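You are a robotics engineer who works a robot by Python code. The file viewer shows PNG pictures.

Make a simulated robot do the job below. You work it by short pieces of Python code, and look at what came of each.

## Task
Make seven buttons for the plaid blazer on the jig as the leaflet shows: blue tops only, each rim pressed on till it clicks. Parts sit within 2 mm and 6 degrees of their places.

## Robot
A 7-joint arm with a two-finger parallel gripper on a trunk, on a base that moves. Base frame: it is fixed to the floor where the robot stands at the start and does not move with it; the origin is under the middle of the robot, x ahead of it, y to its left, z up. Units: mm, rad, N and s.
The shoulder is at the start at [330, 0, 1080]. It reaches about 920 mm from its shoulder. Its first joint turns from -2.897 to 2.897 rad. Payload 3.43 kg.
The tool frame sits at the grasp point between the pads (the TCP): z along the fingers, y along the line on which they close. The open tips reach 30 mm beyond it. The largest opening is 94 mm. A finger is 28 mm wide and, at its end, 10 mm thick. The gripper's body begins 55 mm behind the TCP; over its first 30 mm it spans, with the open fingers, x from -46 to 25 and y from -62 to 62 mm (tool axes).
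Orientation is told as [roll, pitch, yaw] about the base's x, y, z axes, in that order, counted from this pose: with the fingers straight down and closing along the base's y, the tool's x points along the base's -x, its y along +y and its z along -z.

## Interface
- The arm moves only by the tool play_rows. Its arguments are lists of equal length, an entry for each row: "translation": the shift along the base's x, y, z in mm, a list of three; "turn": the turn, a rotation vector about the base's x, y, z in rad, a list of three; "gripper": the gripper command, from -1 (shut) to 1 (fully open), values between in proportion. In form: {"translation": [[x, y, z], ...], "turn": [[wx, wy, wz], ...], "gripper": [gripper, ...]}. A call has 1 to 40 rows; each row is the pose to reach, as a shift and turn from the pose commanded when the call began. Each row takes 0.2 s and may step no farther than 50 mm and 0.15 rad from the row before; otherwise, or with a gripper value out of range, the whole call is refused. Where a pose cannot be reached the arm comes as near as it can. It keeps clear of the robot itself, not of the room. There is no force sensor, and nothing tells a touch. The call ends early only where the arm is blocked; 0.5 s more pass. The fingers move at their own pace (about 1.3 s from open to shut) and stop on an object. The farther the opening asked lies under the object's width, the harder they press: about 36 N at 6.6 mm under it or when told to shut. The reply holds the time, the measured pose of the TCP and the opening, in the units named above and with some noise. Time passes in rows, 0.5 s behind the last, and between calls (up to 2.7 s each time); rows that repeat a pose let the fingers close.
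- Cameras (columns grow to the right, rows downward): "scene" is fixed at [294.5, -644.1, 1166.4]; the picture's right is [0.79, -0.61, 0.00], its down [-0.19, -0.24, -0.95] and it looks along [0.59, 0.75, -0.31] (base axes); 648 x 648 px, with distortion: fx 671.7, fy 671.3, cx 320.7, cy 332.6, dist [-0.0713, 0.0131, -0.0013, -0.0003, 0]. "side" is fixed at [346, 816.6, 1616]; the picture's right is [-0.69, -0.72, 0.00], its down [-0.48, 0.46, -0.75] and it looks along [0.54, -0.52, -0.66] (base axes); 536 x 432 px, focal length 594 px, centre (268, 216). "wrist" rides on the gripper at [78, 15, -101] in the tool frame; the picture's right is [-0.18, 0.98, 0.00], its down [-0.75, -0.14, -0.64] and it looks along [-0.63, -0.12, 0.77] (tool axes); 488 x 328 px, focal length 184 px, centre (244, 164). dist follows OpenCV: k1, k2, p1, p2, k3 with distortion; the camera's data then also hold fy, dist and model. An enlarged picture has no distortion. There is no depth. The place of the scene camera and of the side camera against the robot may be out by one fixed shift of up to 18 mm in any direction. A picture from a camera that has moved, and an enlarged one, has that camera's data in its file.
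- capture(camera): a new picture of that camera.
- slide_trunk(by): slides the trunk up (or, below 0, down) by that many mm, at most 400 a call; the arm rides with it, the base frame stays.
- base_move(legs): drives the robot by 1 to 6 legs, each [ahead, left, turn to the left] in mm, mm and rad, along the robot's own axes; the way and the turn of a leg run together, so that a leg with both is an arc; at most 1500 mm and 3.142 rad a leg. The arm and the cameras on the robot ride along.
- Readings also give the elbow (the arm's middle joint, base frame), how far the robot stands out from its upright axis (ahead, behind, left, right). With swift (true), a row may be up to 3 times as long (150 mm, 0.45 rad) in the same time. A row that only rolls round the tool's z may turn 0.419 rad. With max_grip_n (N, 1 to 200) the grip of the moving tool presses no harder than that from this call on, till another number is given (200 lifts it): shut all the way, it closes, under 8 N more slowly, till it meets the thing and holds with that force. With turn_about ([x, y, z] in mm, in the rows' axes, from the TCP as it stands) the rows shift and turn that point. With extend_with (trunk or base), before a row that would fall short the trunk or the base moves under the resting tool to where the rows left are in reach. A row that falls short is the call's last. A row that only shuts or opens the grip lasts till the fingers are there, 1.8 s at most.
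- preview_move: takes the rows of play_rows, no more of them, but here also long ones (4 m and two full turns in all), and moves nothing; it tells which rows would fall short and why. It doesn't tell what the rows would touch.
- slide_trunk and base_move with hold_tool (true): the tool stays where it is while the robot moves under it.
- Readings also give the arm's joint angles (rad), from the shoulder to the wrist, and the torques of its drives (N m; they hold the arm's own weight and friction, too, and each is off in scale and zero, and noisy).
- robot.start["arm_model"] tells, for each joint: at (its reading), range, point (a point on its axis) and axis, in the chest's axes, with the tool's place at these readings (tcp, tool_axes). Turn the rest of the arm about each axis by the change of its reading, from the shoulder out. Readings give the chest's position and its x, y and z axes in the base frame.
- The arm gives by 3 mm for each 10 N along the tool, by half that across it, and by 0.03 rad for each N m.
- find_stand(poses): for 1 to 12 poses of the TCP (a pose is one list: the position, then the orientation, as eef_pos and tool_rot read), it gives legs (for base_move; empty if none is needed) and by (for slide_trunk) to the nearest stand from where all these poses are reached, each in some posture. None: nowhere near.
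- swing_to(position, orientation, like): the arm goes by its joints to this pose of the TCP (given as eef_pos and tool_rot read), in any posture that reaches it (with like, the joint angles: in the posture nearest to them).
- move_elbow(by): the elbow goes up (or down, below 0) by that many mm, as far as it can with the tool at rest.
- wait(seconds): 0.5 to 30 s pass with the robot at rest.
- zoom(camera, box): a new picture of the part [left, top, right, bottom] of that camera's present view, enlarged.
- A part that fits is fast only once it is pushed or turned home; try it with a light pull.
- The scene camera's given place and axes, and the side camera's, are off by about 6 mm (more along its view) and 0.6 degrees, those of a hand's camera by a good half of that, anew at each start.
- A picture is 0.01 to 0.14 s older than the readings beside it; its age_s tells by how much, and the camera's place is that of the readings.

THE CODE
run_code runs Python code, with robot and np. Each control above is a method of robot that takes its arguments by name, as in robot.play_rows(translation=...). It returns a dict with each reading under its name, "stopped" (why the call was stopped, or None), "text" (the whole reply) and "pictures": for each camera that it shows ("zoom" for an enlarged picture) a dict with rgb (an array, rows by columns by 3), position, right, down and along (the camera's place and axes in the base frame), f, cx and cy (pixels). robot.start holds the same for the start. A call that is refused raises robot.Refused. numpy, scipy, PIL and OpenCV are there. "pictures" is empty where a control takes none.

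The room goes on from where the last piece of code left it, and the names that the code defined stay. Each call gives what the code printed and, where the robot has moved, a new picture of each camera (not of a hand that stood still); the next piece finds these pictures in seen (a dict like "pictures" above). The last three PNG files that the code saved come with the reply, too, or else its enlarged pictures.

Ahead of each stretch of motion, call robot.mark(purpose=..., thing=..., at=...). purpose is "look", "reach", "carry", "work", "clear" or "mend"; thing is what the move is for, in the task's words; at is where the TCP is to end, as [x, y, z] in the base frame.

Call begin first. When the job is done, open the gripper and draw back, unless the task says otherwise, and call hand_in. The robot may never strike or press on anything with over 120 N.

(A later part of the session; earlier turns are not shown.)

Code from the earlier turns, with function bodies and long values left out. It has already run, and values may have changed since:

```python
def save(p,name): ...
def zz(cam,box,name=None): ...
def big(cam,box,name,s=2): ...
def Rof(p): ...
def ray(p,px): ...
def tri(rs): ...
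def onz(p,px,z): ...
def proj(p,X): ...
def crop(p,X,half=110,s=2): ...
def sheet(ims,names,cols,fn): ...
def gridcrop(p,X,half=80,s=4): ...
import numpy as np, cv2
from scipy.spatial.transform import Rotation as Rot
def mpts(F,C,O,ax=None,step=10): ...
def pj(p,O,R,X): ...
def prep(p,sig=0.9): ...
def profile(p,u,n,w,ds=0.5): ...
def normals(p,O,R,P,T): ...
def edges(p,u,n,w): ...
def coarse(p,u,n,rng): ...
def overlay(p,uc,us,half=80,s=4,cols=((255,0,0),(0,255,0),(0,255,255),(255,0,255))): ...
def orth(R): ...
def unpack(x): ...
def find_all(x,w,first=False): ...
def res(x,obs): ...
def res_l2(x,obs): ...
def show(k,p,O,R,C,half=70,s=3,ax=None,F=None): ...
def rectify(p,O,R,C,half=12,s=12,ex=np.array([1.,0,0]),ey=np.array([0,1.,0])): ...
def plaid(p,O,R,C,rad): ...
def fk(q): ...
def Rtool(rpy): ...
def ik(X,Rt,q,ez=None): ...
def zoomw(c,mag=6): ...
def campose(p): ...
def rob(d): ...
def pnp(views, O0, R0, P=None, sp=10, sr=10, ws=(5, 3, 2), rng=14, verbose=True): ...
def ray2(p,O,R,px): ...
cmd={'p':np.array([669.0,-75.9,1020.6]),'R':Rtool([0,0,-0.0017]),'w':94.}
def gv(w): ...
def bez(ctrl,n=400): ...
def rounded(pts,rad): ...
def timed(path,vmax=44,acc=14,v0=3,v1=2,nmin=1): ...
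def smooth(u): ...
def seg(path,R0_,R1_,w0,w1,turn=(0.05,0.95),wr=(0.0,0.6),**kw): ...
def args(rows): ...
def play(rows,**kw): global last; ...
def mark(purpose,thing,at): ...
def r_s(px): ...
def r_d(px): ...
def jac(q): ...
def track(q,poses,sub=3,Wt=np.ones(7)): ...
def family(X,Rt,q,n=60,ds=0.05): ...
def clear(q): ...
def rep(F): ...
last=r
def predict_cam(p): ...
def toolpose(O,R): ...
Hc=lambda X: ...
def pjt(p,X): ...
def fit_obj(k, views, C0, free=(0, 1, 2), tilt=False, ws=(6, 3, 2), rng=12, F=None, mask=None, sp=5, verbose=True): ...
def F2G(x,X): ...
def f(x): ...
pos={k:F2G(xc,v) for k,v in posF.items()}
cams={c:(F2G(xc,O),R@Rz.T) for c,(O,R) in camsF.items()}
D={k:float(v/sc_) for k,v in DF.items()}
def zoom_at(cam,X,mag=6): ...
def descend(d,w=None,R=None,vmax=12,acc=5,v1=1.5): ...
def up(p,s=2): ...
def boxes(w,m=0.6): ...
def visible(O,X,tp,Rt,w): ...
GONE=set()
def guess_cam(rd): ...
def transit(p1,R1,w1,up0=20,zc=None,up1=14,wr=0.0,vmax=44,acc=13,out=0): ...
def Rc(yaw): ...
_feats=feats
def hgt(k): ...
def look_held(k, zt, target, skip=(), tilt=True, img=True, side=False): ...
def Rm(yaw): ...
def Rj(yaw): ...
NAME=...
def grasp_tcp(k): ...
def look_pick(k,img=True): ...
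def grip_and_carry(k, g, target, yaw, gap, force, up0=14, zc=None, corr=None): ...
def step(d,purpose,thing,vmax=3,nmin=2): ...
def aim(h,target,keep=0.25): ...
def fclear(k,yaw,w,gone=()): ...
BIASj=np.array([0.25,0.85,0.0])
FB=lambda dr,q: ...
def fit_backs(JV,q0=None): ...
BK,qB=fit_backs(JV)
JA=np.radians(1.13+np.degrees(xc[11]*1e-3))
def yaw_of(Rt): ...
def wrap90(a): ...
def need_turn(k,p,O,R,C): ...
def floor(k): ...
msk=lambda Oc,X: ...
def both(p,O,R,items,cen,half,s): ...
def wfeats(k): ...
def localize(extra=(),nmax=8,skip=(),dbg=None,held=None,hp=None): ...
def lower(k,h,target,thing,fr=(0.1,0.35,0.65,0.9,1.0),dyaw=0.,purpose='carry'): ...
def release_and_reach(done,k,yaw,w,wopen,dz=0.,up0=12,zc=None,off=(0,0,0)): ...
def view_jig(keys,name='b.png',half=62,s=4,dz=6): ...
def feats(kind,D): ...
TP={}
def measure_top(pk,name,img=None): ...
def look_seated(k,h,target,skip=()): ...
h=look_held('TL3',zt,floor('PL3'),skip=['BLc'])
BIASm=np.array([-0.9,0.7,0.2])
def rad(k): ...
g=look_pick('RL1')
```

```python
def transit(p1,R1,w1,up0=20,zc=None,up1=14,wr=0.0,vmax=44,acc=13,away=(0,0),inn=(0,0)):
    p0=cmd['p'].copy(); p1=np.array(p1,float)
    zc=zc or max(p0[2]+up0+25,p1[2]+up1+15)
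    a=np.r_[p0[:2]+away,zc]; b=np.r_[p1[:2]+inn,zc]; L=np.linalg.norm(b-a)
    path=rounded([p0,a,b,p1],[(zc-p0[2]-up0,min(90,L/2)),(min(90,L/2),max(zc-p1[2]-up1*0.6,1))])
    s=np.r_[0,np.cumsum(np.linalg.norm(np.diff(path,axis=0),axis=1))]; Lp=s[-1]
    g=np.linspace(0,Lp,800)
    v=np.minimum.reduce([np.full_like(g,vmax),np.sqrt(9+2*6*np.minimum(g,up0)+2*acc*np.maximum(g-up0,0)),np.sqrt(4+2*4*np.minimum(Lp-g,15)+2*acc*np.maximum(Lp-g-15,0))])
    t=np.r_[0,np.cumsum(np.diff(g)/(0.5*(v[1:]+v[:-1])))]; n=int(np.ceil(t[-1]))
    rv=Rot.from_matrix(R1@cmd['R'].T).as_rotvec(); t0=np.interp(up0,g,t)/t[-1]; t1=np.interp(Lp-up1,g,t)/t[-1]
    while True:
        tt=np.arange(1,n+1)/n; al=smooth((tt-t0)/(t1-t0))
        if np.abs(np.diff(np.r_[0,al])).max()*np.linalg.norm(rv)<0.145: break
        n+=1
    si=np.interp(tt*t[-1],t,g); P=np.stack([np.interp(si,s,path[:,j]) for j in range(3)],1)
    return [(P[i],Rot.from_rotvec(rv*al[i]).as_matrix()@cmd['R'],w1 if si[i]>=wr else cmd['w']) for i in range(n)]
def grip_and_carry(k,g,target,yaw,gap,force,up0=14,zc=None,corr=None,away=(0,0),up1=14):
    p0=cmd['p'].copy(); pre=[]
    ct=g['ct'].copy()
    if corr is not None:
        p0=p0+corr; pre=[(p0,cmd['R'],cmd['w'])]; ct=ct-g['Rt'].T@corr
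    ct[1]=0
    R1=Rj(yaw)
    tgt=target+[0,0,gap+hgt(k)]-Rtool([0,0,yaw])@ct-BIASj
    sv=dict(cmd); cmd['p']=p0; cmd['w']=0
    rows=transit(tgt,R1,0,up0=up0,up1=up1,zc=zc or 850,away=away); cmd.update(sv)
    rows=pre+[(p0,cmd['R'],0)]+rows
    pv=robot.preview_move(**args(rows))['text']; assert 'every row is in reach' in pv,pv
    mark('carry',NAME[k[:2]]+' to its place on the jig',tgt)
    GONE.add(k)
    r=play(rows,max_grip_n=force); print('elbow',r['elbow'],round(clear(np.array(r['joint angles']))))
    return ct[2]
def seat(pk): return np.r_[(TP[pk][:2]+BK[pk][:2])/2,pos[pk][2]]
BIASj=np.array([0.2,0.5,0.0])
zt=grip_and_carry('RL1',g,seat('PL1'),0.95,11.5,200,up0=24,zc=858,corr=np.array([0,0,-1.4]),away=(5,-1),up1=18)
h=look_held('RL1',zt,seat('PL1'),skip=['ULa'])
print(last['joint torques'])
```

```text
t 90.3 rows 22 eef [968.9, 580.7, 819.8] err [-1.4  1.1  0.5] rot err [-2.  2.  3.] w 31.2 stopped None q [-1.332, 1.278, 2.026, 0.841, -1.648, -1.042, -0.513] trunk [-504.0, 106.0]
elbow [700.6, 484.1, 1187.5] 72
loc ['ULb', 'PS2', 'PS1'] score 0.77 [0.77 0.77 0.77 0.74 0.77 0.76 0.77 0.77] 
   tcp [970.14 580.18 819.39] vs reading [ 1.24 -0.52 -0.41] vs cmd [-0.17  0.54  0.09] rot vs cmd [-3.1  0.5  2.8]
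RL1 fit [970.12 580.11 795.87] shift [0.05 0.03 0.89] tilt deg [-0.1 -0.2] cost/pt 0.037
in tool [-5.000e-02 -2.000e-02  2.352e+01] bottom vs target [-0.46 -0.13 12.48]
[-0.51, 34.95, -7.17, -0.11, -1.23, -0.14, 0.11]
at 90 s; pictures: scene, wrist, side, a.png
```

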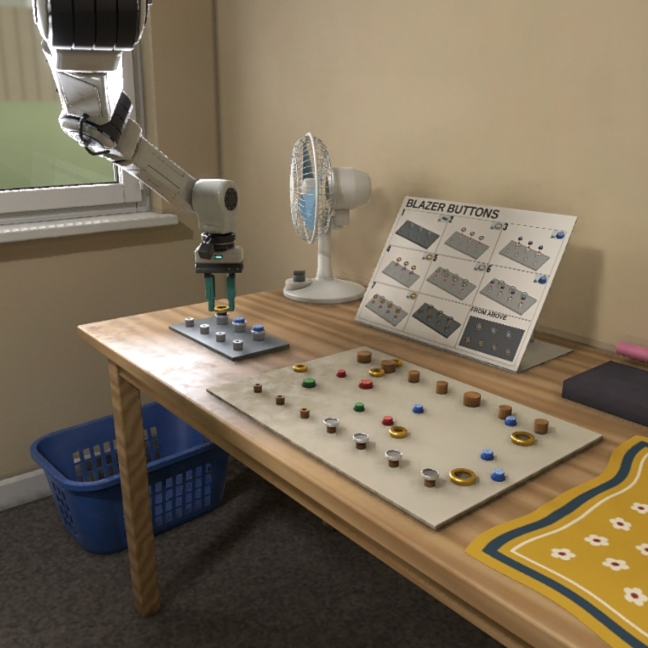

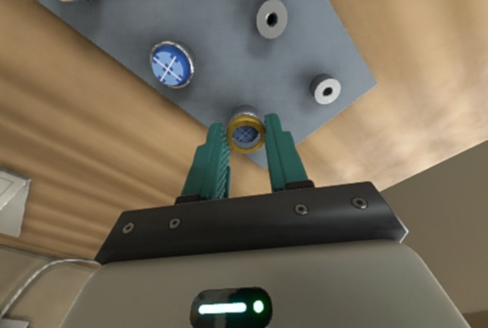

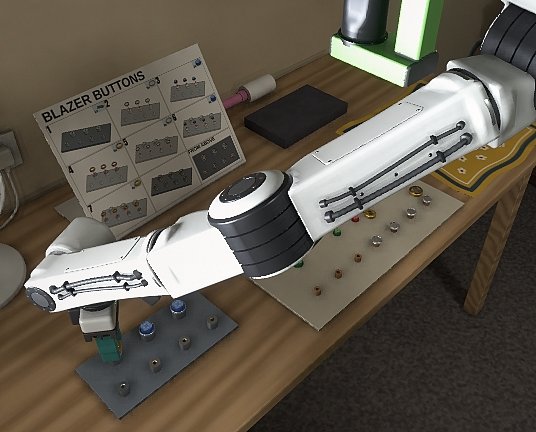

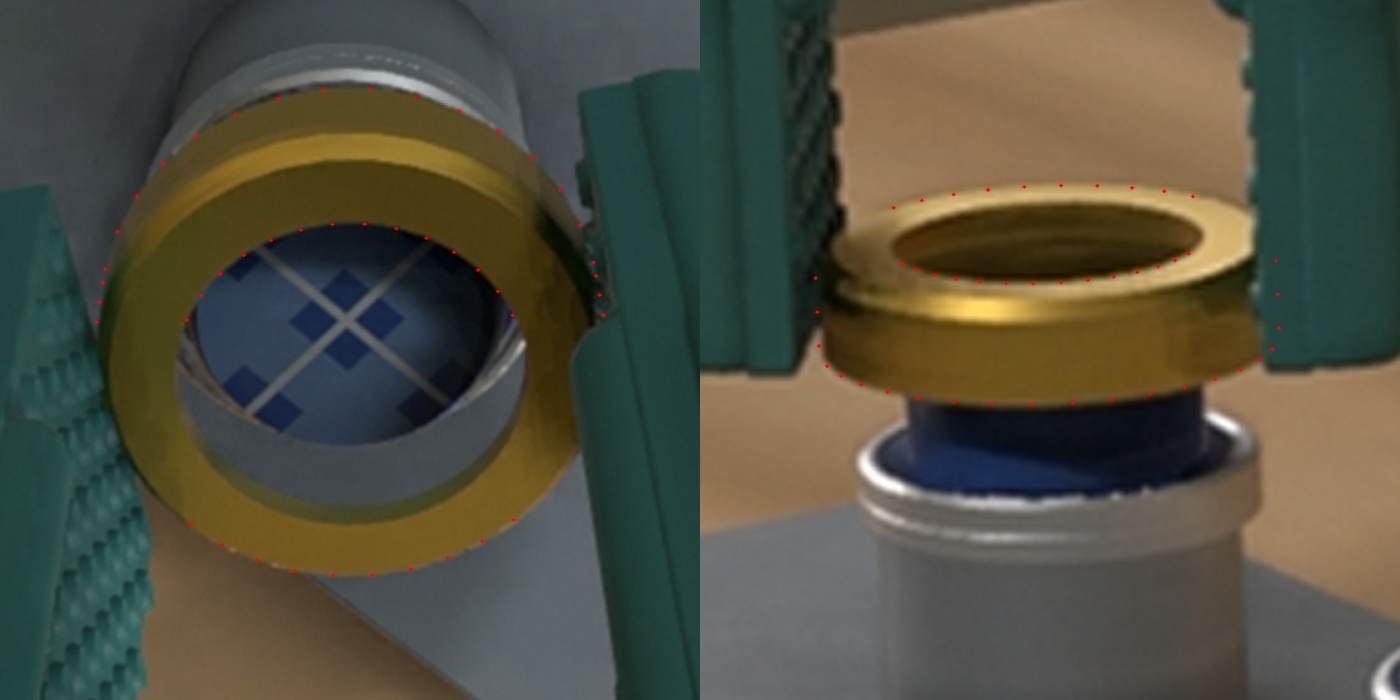

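```python
lower('RL1',h,seat('PL1')+[0,0,1.5],'large rim down over the top',fr=(0.1,0.3,0.5,0.7,0.87,1.0),purpose='carry')
print(last['joint torques'])
h2=look_held('RL1',23.5,seat('PL1'),skip=['ULa'])
```

```text
aim [  0.22   0.16 -11.51]
t 91.9 rows 6 eef [969.7, 580.8, 808.4] err [-0.8  1.   0.6] rot err [-2.  2.  3.] w 31.2 stopped None q [-1.316, 1.251, 2.019, 0.801, -1.646, -1.033, -0.492] trunk [-504.0, 106.0]
[-0.06, 33.29, -6.79, -0.2, -1.13, -0.17, 0.17]
loc ['PS2', 'ULb', 'PS1'] score 0.79 [0.79 0.79 0.79 0.78 0.79 0.78 0.79 0.79] 
   tcp [970.91 580.12 808.23] vs reading [ 1.21 -0.68 -0.17] vs cmd [0.38 0.32 0.44] rot vs cmd [-3.1  0.8  3.1]
RL1 fit [970.82 580.01 784.8 ] shift [-0.03 -0.01  0.07] tilt deg [-0.3 -0.1] cost/pt 0.037
in tool [2.000e-02 2.000e-02 2.343e+01] bottom vs target [ 0.26 -0.24  1.4 ]
at 92 s; pictures: scene, wrist, side, a.png
```

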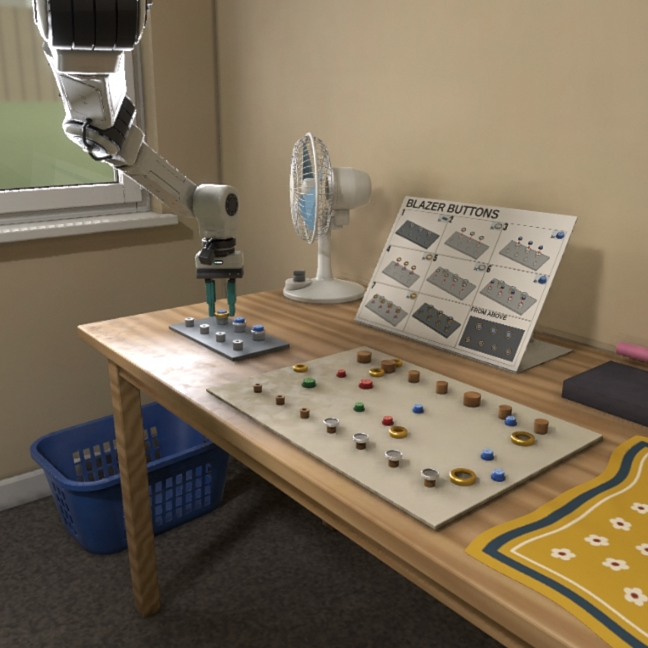

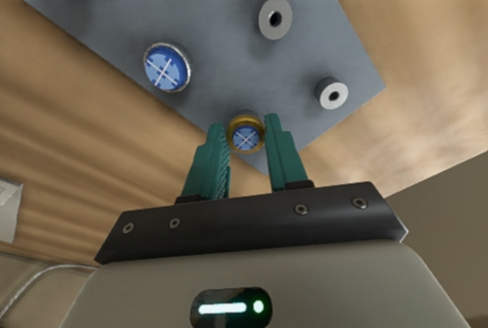

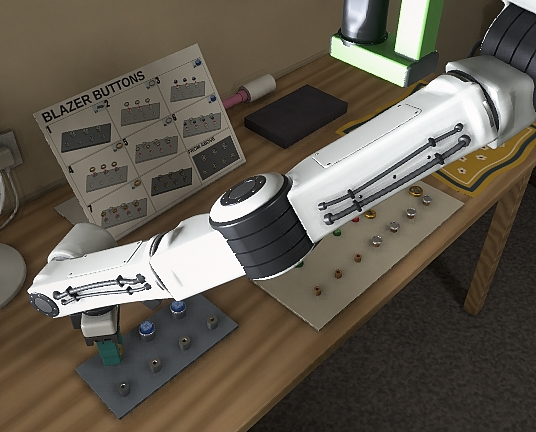

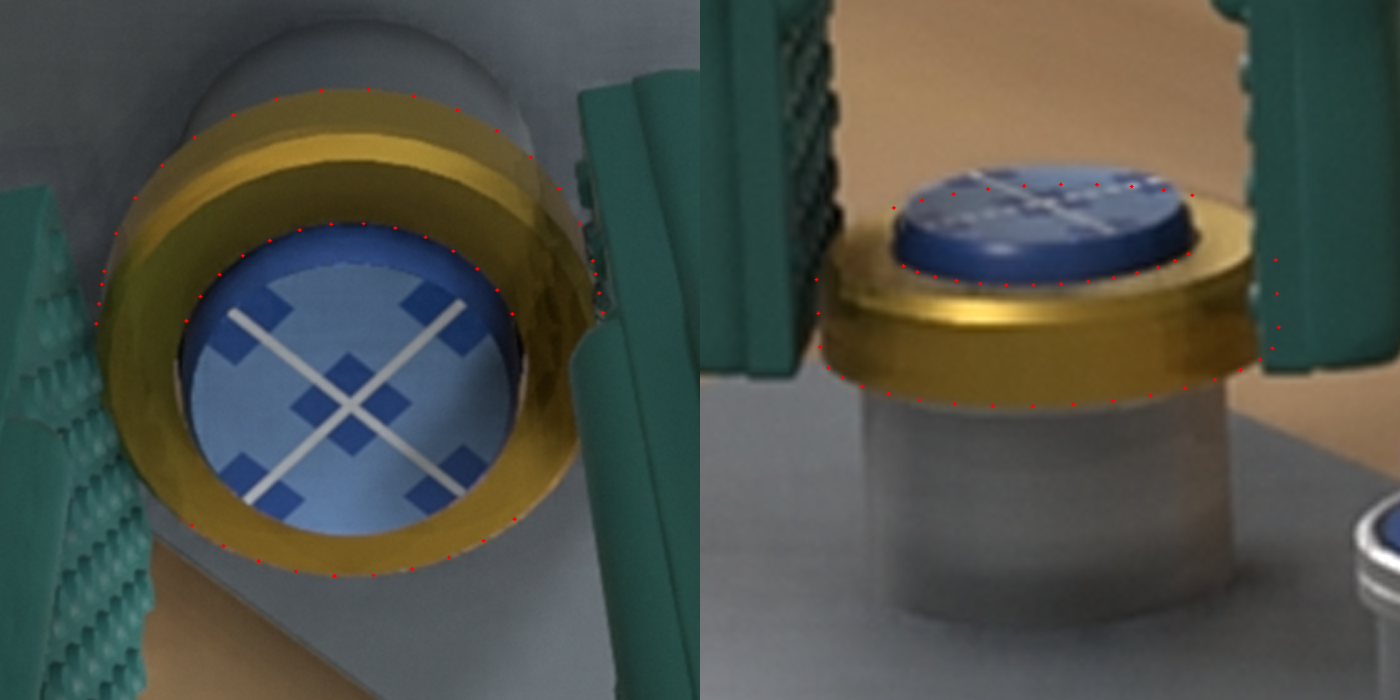

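```python
def force(tau0):
    q=np.array(last['joint angles']); J=jac(q)[:3]/1000.; dt=np.array(last['joint torques'])-np.array(tau0)
    return np.linalg.lstsq(J.T[:6],-dt[:6],rcond=None)[0]
tau0=last['joint torques']; zfree=cmd['p'][2]
def press(dz,n,thing):
    p0=cmd['p']; rows=[(p0+[0,0,dz*(i+1)/n],cmd['R'],cmd['w']) for i in range(n)]
    mark('work',thing,rows[-1][0]); play(rows); print('force on hand',force(tau0).round(1),last['joint torques'])
press(-6,3,'press the large rim on till it clicks')
h2=look_held('RL1',23.4,seat('PL1'),skip=['ULa'])
```

```text
t 92.7 rows 3 eef [969.8, 581.2, 807.5] err [-0.7  1.4  5.7] rot err [-1.  1.  5.] w 31.2 stopped None q [-1.316, 1.25, 2.018, 0.796, -1.644, -1.031, -0.492] trunk [-504.0, 106.0]
force on hand [-1.1 -0.6 12.6] [0.06, 27.12, -4.17, -0.15, -0.49, 0.13, 0.14]
loc ['PS2', 'ULb', 'PS1'] score 0.81 [0.81 0.67 0.81 0.8  0.81 0.81 0.81 0.81] 
   tcp [970.75 580.21 807.28] vs reading [ 0.95 -0.99 -0.22] vs cmd [0.22 0.41 5.49] rot vs cmd [-1.7 -0.2  4.2]
RL1 fit [970.79 580.25 783.55] shift [ 0.09  0.1  -0.33] tilt deg [-0.5 -0.3] cost/pt 0.042
in tool [-1.300e-01 -1.000e-02  2.373e+01] bottom vs target [0.26 0.02 0.16]
at 93 s; pictures: scene, wrist, side, a.png
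```

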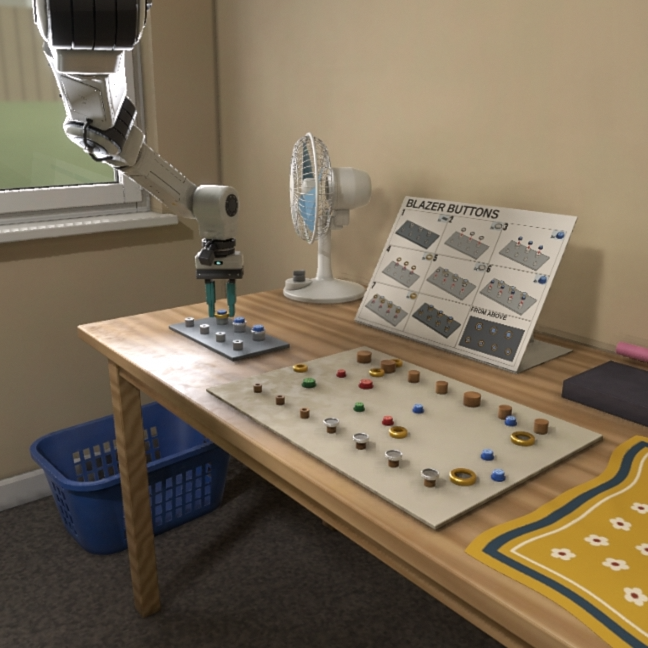

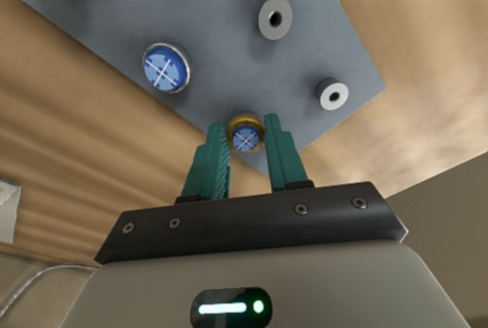

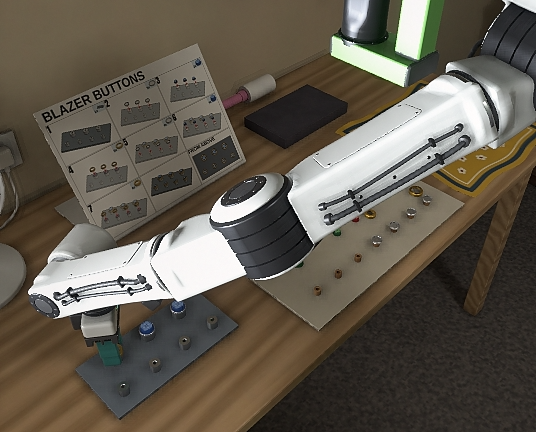

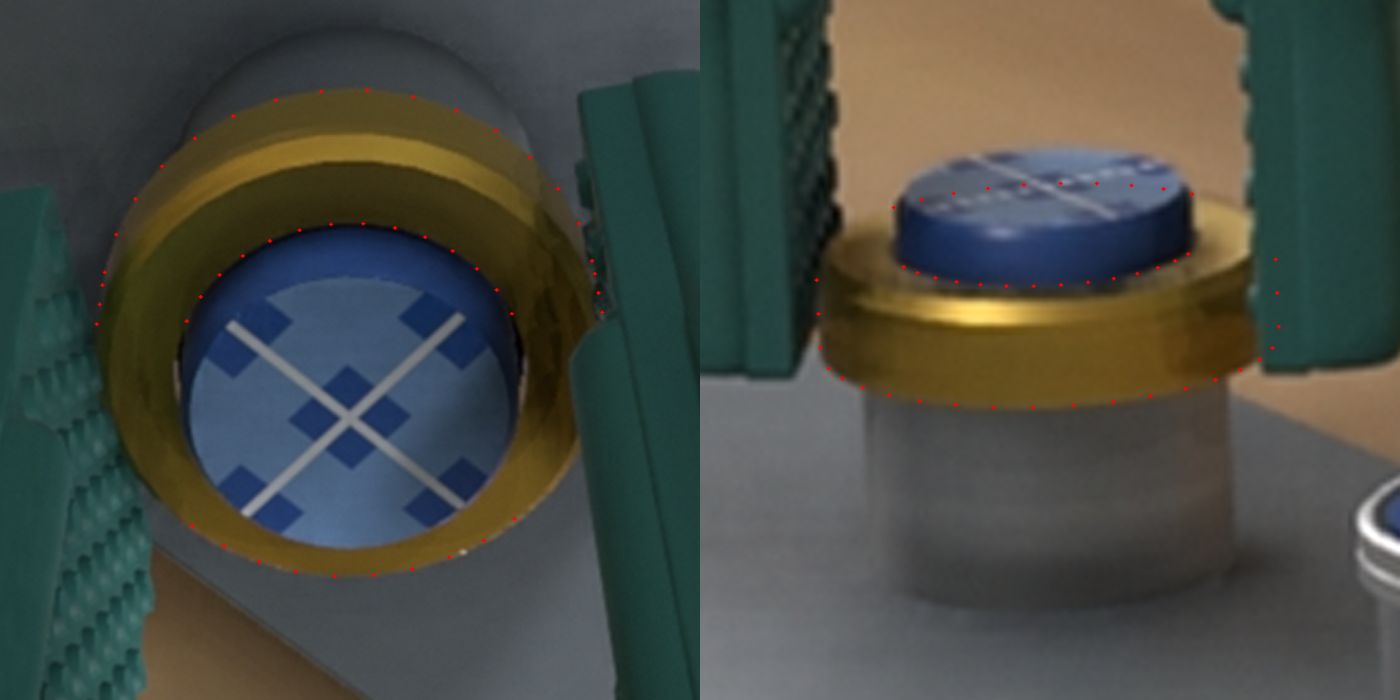

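```python
press(-5.5,3,'press the large rim on till it clicks')
h2=look_held('RL1',23.4,seat('PL1'),skip=['ULa'])
```

```text
t 93.6 rows 3 eef [970.9, 581.4, 804.9] err [0.4 1.6 8.6] rot err [-1. -2.  8.] w 31.4 stopped None q [-1.309, 1.241, 2.012, 0.78, -1.644, -1.031, -0.483] trunk [-504.0, 106.0]
force on hand [-3.  -1.5 24.8] [-0.13, 21.22, -2.56, 0.22, 0.48, 0.82, 0.18]
loc ['PS2', 'ULb', 'PS1'] score 0.81 [0.81 0.14 0.81 0.72 0.81 0.79 0.81 0.81] 
   tcp [971.06 580.74 804.79] vs reading [ 0.16 -0.66 -0.11] vs cmd [0.54 0.94 8.5 ] rot vs cmd [-2.6 -2.5  7.2]
RL1 fit [970.84 580.31 783.66] shift [-0.23 -0.35  2.27] tilt deg [-0.4 -0.2] cost/pt 0.043
in tool [ 4.300e-01 -2.000e-02  2.113e+01] bottom vs target [0.3  0.07 0.26]
at 94 s; pictures: scene, wrist, side, a.png
```

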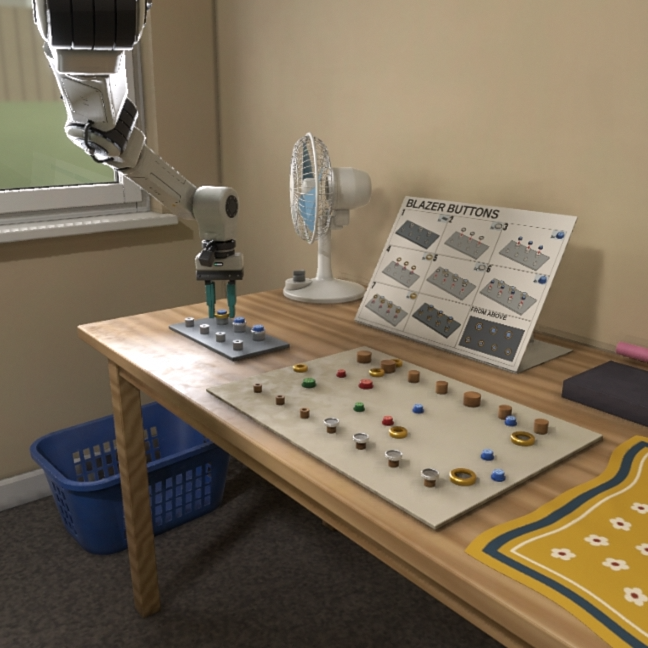

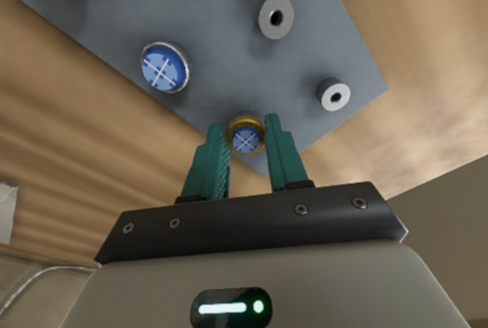

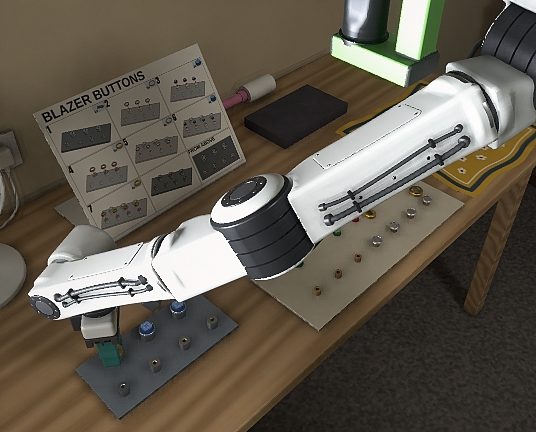

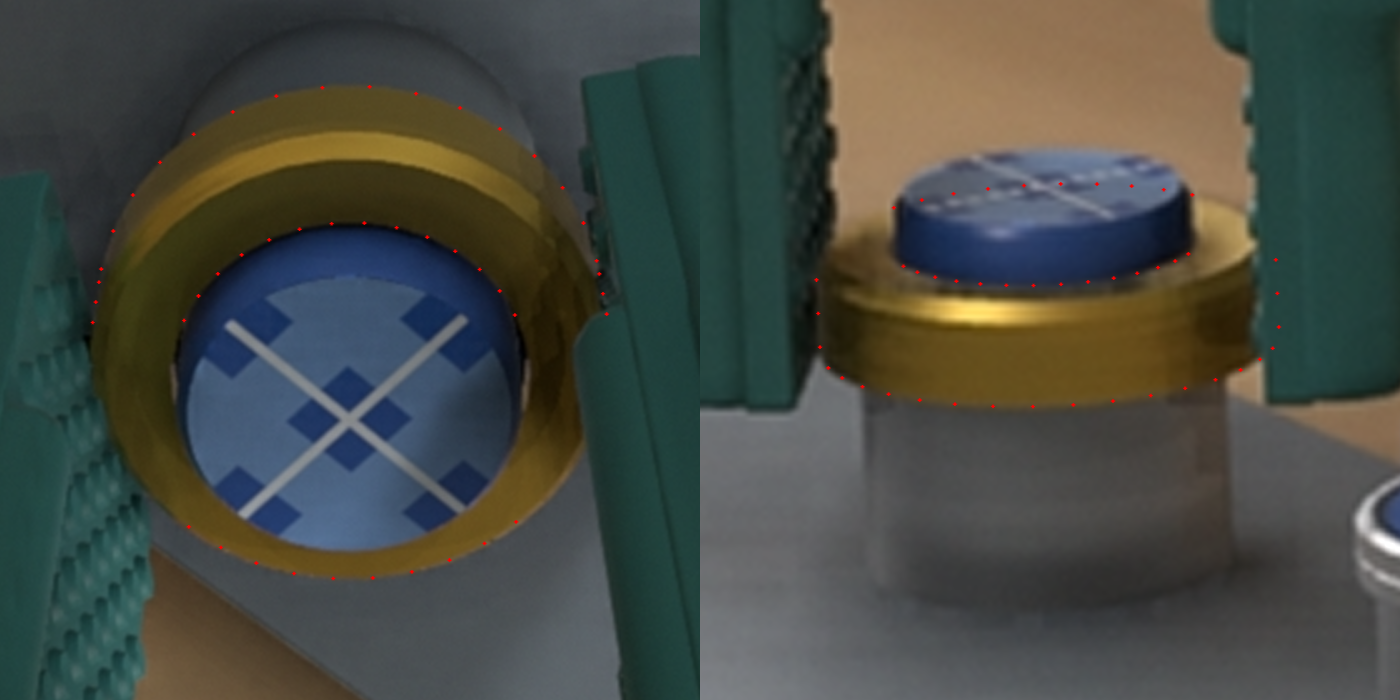

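```python
p0=cmd['p']; zt_=h2['tp'][2]-0.3+3.0-p0[2]
rows=[(p0+[0,0,zt_*f_],cmd['R'],0) for f_ in (0.3,0.6,0.85,1.0)]
mark('work','light pull on the large rim',rows[-1][0]); play(rows); print(force(tau0).round(1))
h3=look_held('RL1',21.1,seat('PL1'),skip=['ULa'])
def top_height(k,h,pk):
    C0=np.r_[h['C'][:2],h['C'][2]+4.05]
    C=fit_obj('U'+k[1]+'x',[(h['ps'],*cams['scene']),(h['pw'],h['O'],h['R'])],C0,F=feats('U'+k[1],D)[:2],rng=10,ws=(4,3,2),verbose=False)
    print('top above post',round(C[2]-pos[pk][2],2),'above rim',round(C[2]-h['C'][2],2)); return C
top_height('RL1',h2,'PL1'); top_height('RL1',h3,'PL1')
```

```text
t 94.7 rows 4 eef [969.8, 580.1, 807.2] err [-0.7  0.3 -0.3] rot err [-0. -2.  5.] w 31.3 stopped None q [-1.314, 1.272, 2.058, 0.813, -1.682, -1.018, -0.497] trunk [-504.0, 106.0]
[-0.4  0.9 -1.9]
loc ['PS2', 'ULb', 'PS1'] score 0.82 [0.82 0.82 0.82 0.81 0.82 0.82 0.82 0.82] 
   tcp [970.37 580.14 807.44] vs reading [0.57 0.04 0.24] vs cmd [-0.15  0.34 -0.05] rot vs cmd [-0.6 -2.5  3. ]
RL1 fit [970.32 579.9  785.92] shift [-0.06 -0.2  -0.42] tilt deg [-0.5 -0.6] cost/pt 0.052
in tool [ 0.2  -0.06 21.52] bottom vs target [-0.21 -0.28  2.52]
top above post 11.56 above rim 3.91
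top above post 13.81 above rim 3.89
at 95 s; pictures: scene, wrist, side, a.png
```

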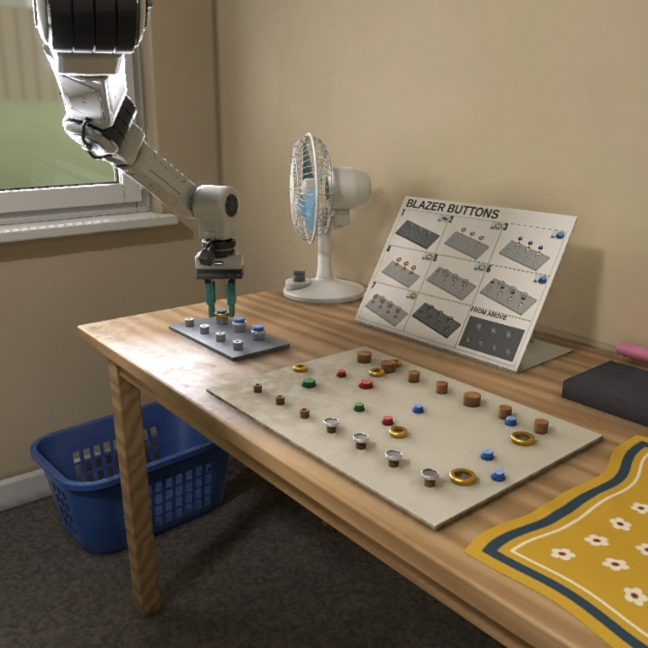

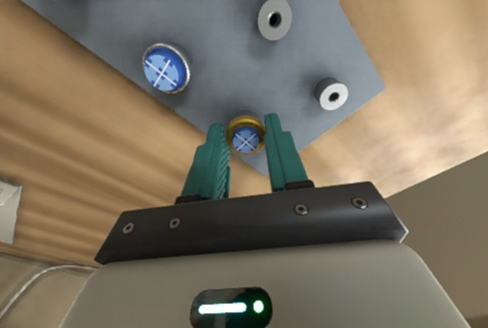

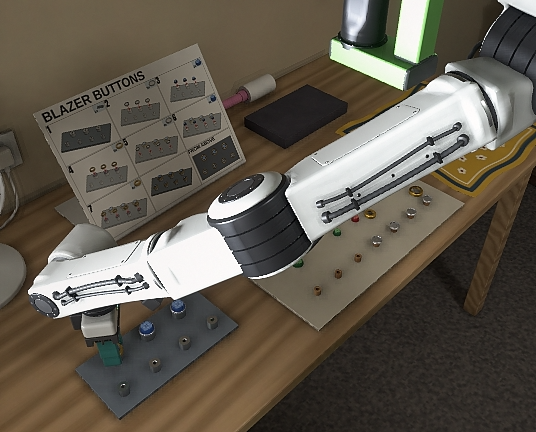

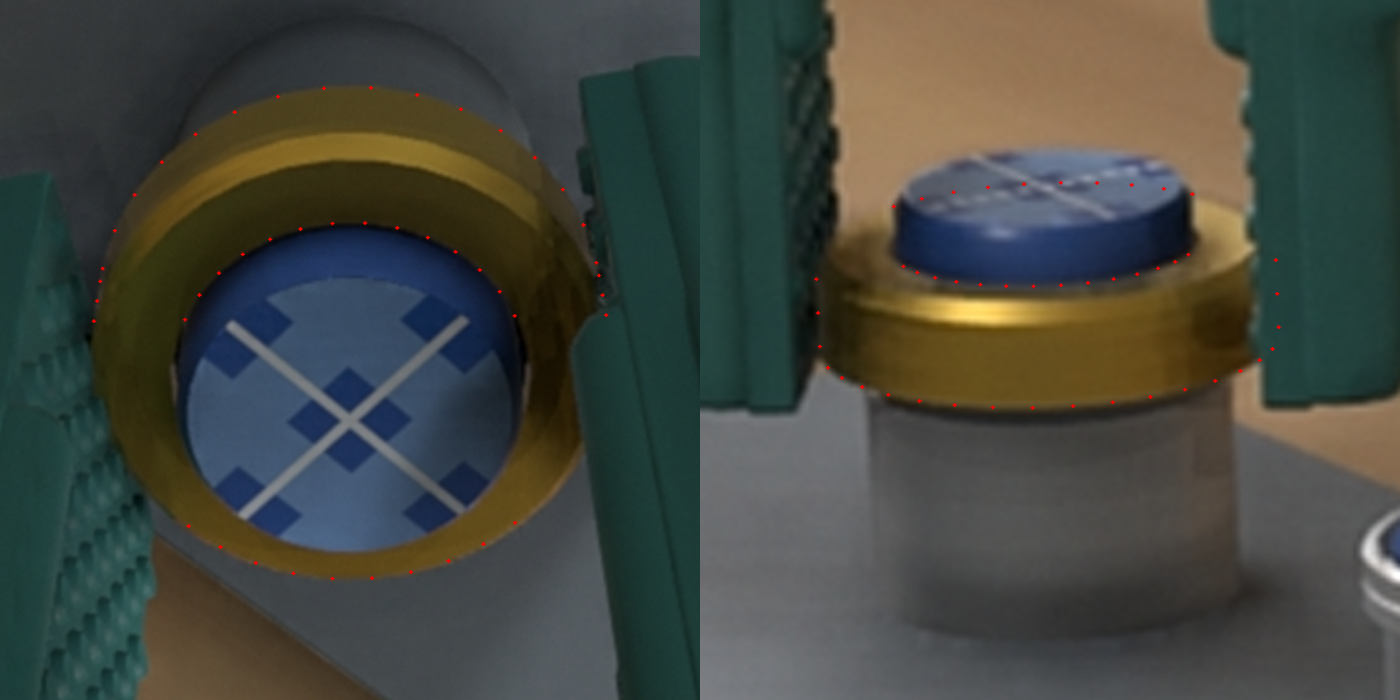

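```python
def set_down(k,h,pk):
    lower(k,h,np.r_[seat(pk)[:2]*0.5+pos[pk][:2]*0.5,pos[pk][2]+0.1],'set the finished button back on its post',fr=(0.5,1.0),purpose='work')
    print('force',force(tau0).round(1))
set_down('RL1',h3,'PL1')
h4=look_held('RL1',21.4,seat('PL1'),skip=['ULa']); top_height('RL1',h4,'PL1')
```

```text
aim [-0.18  0.14 -3.06]
t 95.3 rows 2 eef [969.8, 579.8, 805.6] err [-0.5 -0.1  1.2] rot err [-2. -1.  5.] w 31.3 stopped None q [-1.311, 1.267, 2.056, 0.803, -1.684, -1.016, -0.492] trunk [-504.0, 106.0]
force [ 0.6 -0.3 -1.7]
loc ['PS2', 'ULb', 'PS1'] score 0.8 [0.8  0.8  0.8  0.75 0.8  0.8  0.8  0.8 ] 
   tcp [970.64 580.19 805.55] vs reading [ 0.84  0.39 -0.05] vs cmd [0.29 0.25 1.13] rot vs cmd [-2.3 -1.6  3.3]
RL1 fit [970.33 579.71 784.62] shift [-0.3  -0.4   0.47] tilt deg [-0.1 -0.2] cost/pt 0.042
in tool [5.000e-01 1.000e-02 2.093e+01] bottom vs target [-0.25 -0.52  1.23]
top above post 12.53 above rim 3.91
at 95 s; pictures: scene, wrist, side, a.png
```

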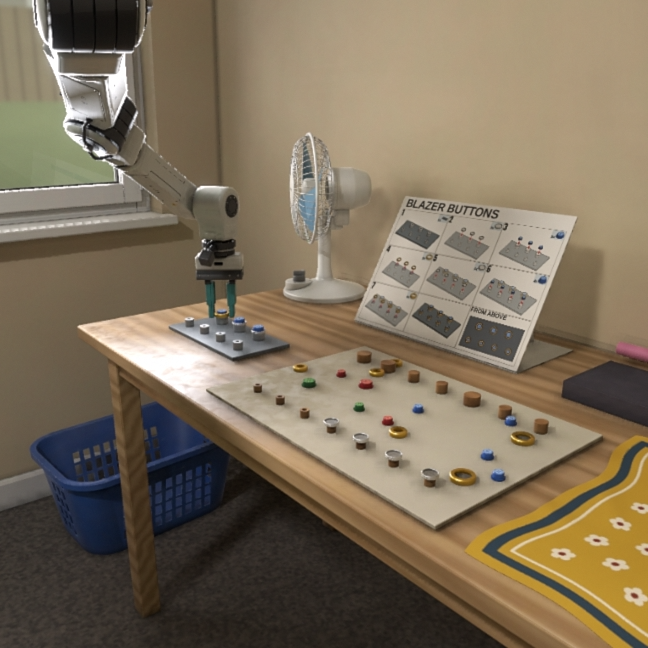

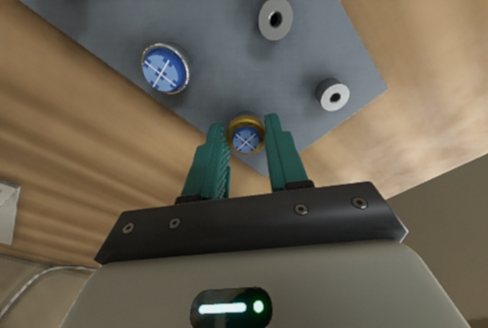

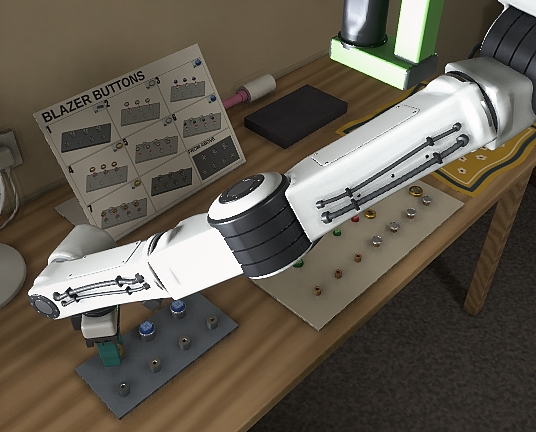

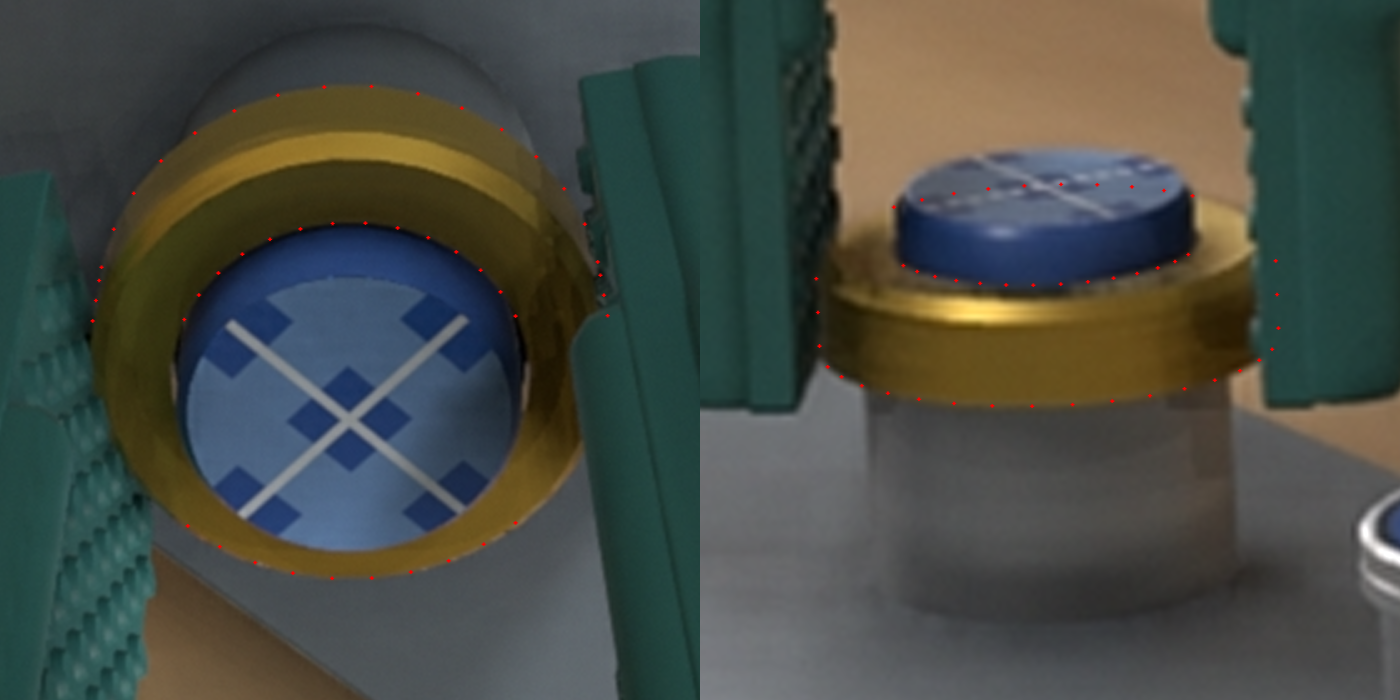

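```python
def release_and_reach(done,k,yaw,w,wopen,dz=0.,up0=12,zc=None,off=(0,0,0),settle=None):
    p0=cmd['p'].copy(); pre=[]
    if settle is not None:
        settle=np.array(settle,float)
        n=2 if abs(settle[2])>2 else 1
        pre=[(p0+settle*(i+1)/n,cmd['R'],cmd['w']) for i in range(n)]; p0=p0+settle
    tgt=grasp_tcp(k)-BIASm+[0,0,dz]+off
    pre+=[(p0,cmd['R'],wopen)]
    sv=dict(cmd); cmd['w']=wopen; cmd['p']=p0
    rows=transit(tgt,Rm(yaw),w,up0=up0,up1=20,zc=zc or 852,wr=up0+15); cmd.update(sv)
    mark('reach',NAME[k[:2]]+', after letting go of the '+NAME[done[:2]],tgt)
    pv=robot.preview_move(**args(pre+rows))['text']; assert 'every row is in reach' in pv,pv
    r=play(pre+rows,max_grip_n=200); print('elbow',r['elbow'],round(clear(np.array(r['joint angles']))))
def feats(kind,D):
    if kind[0]=='B': return FB(D['dr'] if kind[1]=='L' else 0.,qB)[:4]
    if kind[0]=='U': return _feats('T'+kind[1],D)[:3]
    if kind[0]=='V': return _feats('T'+kind[1],D)[:2]
    if kind[0]=='Q': F=_feats('R'+kind[1],D); return [F[0],F[2],F[3]]
    return _feats(kind,D)
def measure_button(pk,tag,img='b.png'):
    s_=pk[1]; C0=pos[pk]+[0,0,7.6]; vs=[(zoom_at(c,C0),*cams[c]) for c in cams]
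    Cr,ax=fit_obj('Q'+s_+tag,vs,C0,rng=5,ws=(3,2,2),tilt=True,verbose=False)
    Ct=fit_obj('V'+s_+tag,vs,Cr+[0,0,4.0],rng=3,ws=(3,2,2),verbose=False); a=plaid(*vs[1],Ct,9 if s_=='L' else 5.6)
    print(pk,'rim vs post',(Cr-pos[pk]).round(2),'tilt',round(float(np.degrees(np.arccos(ax[2]))),1),'top vs post',(Ct-pos[pk]).round(2),'plaid vs jig',round(a[0]-np.degrees(JA),2))
    pos['Q'+s_+tag]=Cr; pos['V'+s_+tag]=Ct; GONE.add('U'+s_+tag)
    ims=[overlay(p,pj(p,O,R,Cr-[0,0,3]),[pj(p,O,R,mpts(feats('Q'+s_,D),Cr,O,ax)[0]),pj(p,O,R,mpts(feats('V'+s_,D),Ct,O)[0])],68,4) for p,O,R in vs]
    if img: sheet(ims,[pk]*2,2,img)
    return ims
def rad(k): return {'B':D['B_r'],'T':D['T_f'],'U':D['T_f'],'V':D['T_f'],'R':D['R_r'],'Q':D['R_r'],'P':D['P_r']}[k[0]]+(D['dr'] if k[1]=='L' else 0)
BIASm=np.array([-0.9,0.7,0.4])
print(fclear('RL2',0.45,44))
release_and_reach('RL1','RL2',0.45,44,44,dz=0.3,up0=16,zc=855,settle=(0.1,0.2,-0.9))
g=look_pick('RL2')
_=measure_button('PL1','a')
```

```text
(18.5, 'W7')
t 101.4 rows 26 eef [1023.3, -150.3, 791.1] err [0.4 1.7 1.3] rot err [-1. -4.  2.] w 44.2 stopped None q [-0.023, 1.152, 1.866, 1.018, -1.339, -1.115, -1.566] trunk [-504.0, 106.0]
elbow [920.8, 120.4, 1149.3] 160
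loc ['TS2', 'RL2', 'TS1'] score 0.71 [0.69 0.69 0.69 0.7  0.69 0.31 0.49 0.69] 
   tcp [1022.54 -151.48  790.97] vs reading [-0.76 -1.18 -0.13] vs cmd [-0.35  0.49  1.17] rot vs cmd [-1.1 -3.3  0.2]
part in tool [ 0.45  0.48 25.47] tips under top 4.53
PL1 rim vs post [0.26 0.03 7.66] tilt 0.3 top vs post [ 0.44 -0.06 11.69] plaid vs jig -0.35
at 101 s; pictures: scene, wrist, side, a.png, b.png
```

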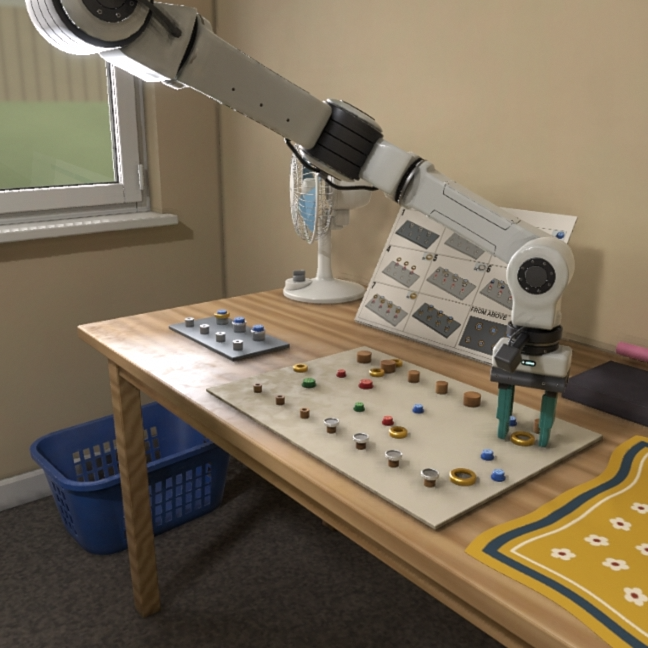

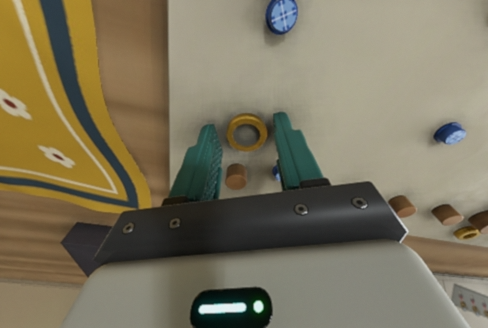

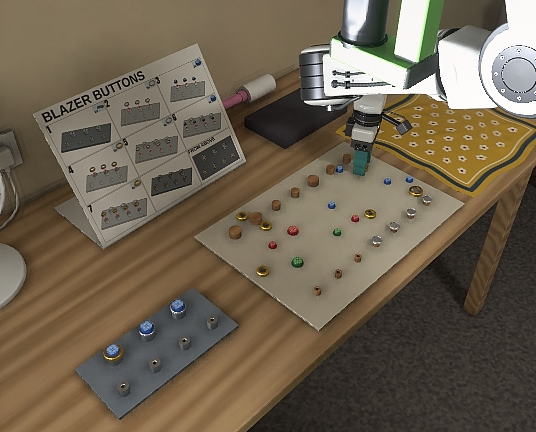

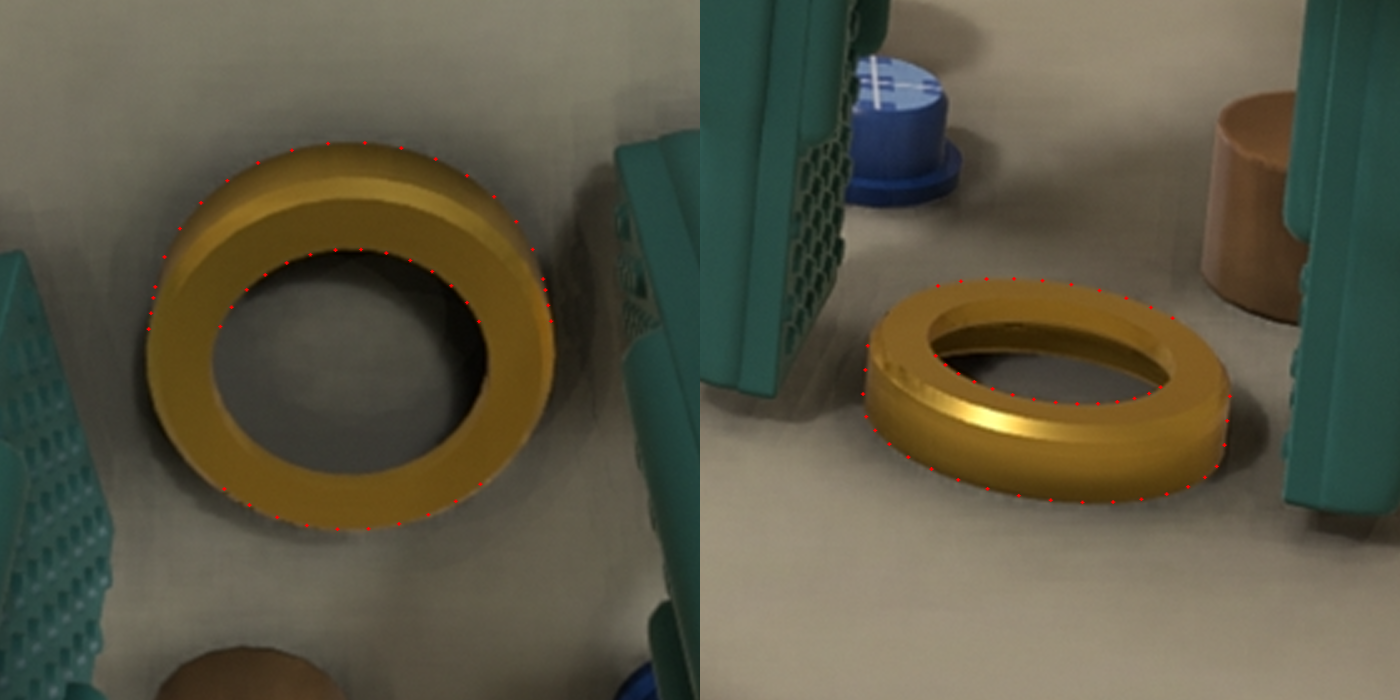

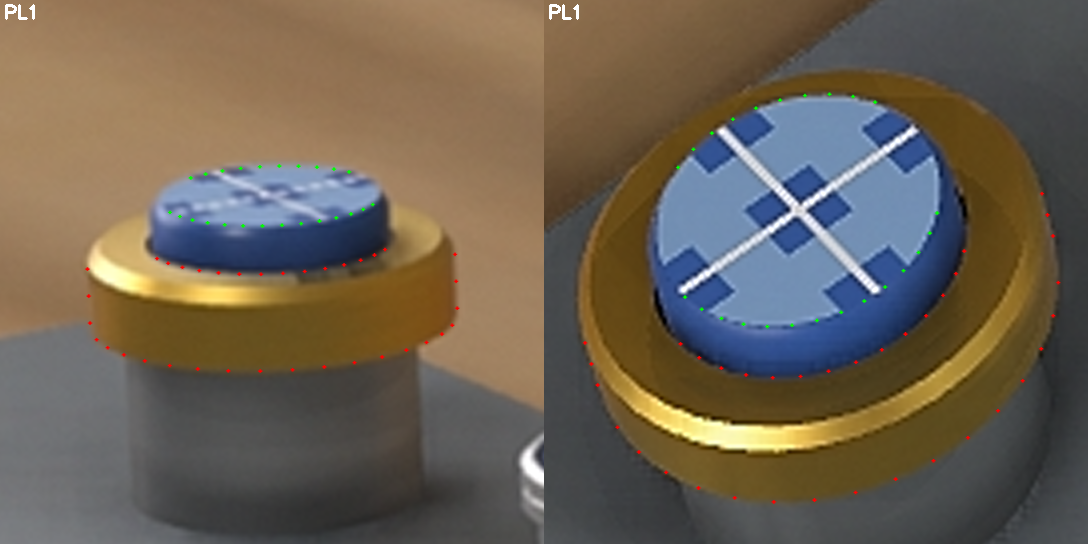

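```python
zt=grip_and_carry('RL2',g,seat('PL2'),1.0,11.0,200,up0=22,zc=858,corr=np.array([0,0,-0.8]),up1=18)
h=look_held('RL2',zt,seat('PL2'),skip=['ULb'])
```

```text
t 107.2 rows 24 eef [971.3, 511.8, 819.4] err [-0.3  1.9  0.3] rot err [ 1. -4.  2.] w 31.5 stopped None q [-1.353, 1.326, 2.087, 1.115, -1.564, -1.004, -0.834] trunk [-504.0, 106.0]
elbow [695.7, 491.3, 1202.4] 66
loc ['ULc', 'PS3', 'PS2', 'PS1'] score 0.78 [0.78 0.78 0.78 0.56 0.78 0.78 0.78 0.78] 
   tcp [971.74 510.57 819.13] vs reading [ 0.44 -1.23 -0.27] vs cmd [0.13 0.72 0.06] rot vs cmd [ 0.3 -4.   1.8]
RL2 fit [971.61 510.3  794.87] shift [-0.18 -0.26  0.41] tilt deg [-0.2 -0.2] cost/pt 0.052
in tool [3.100e-01 1.000e-02 2.426e+01] bottom vs target [ 0.07  0.34 11.47]
at 107 s; pictures: scene, wrist, side, a.png
```

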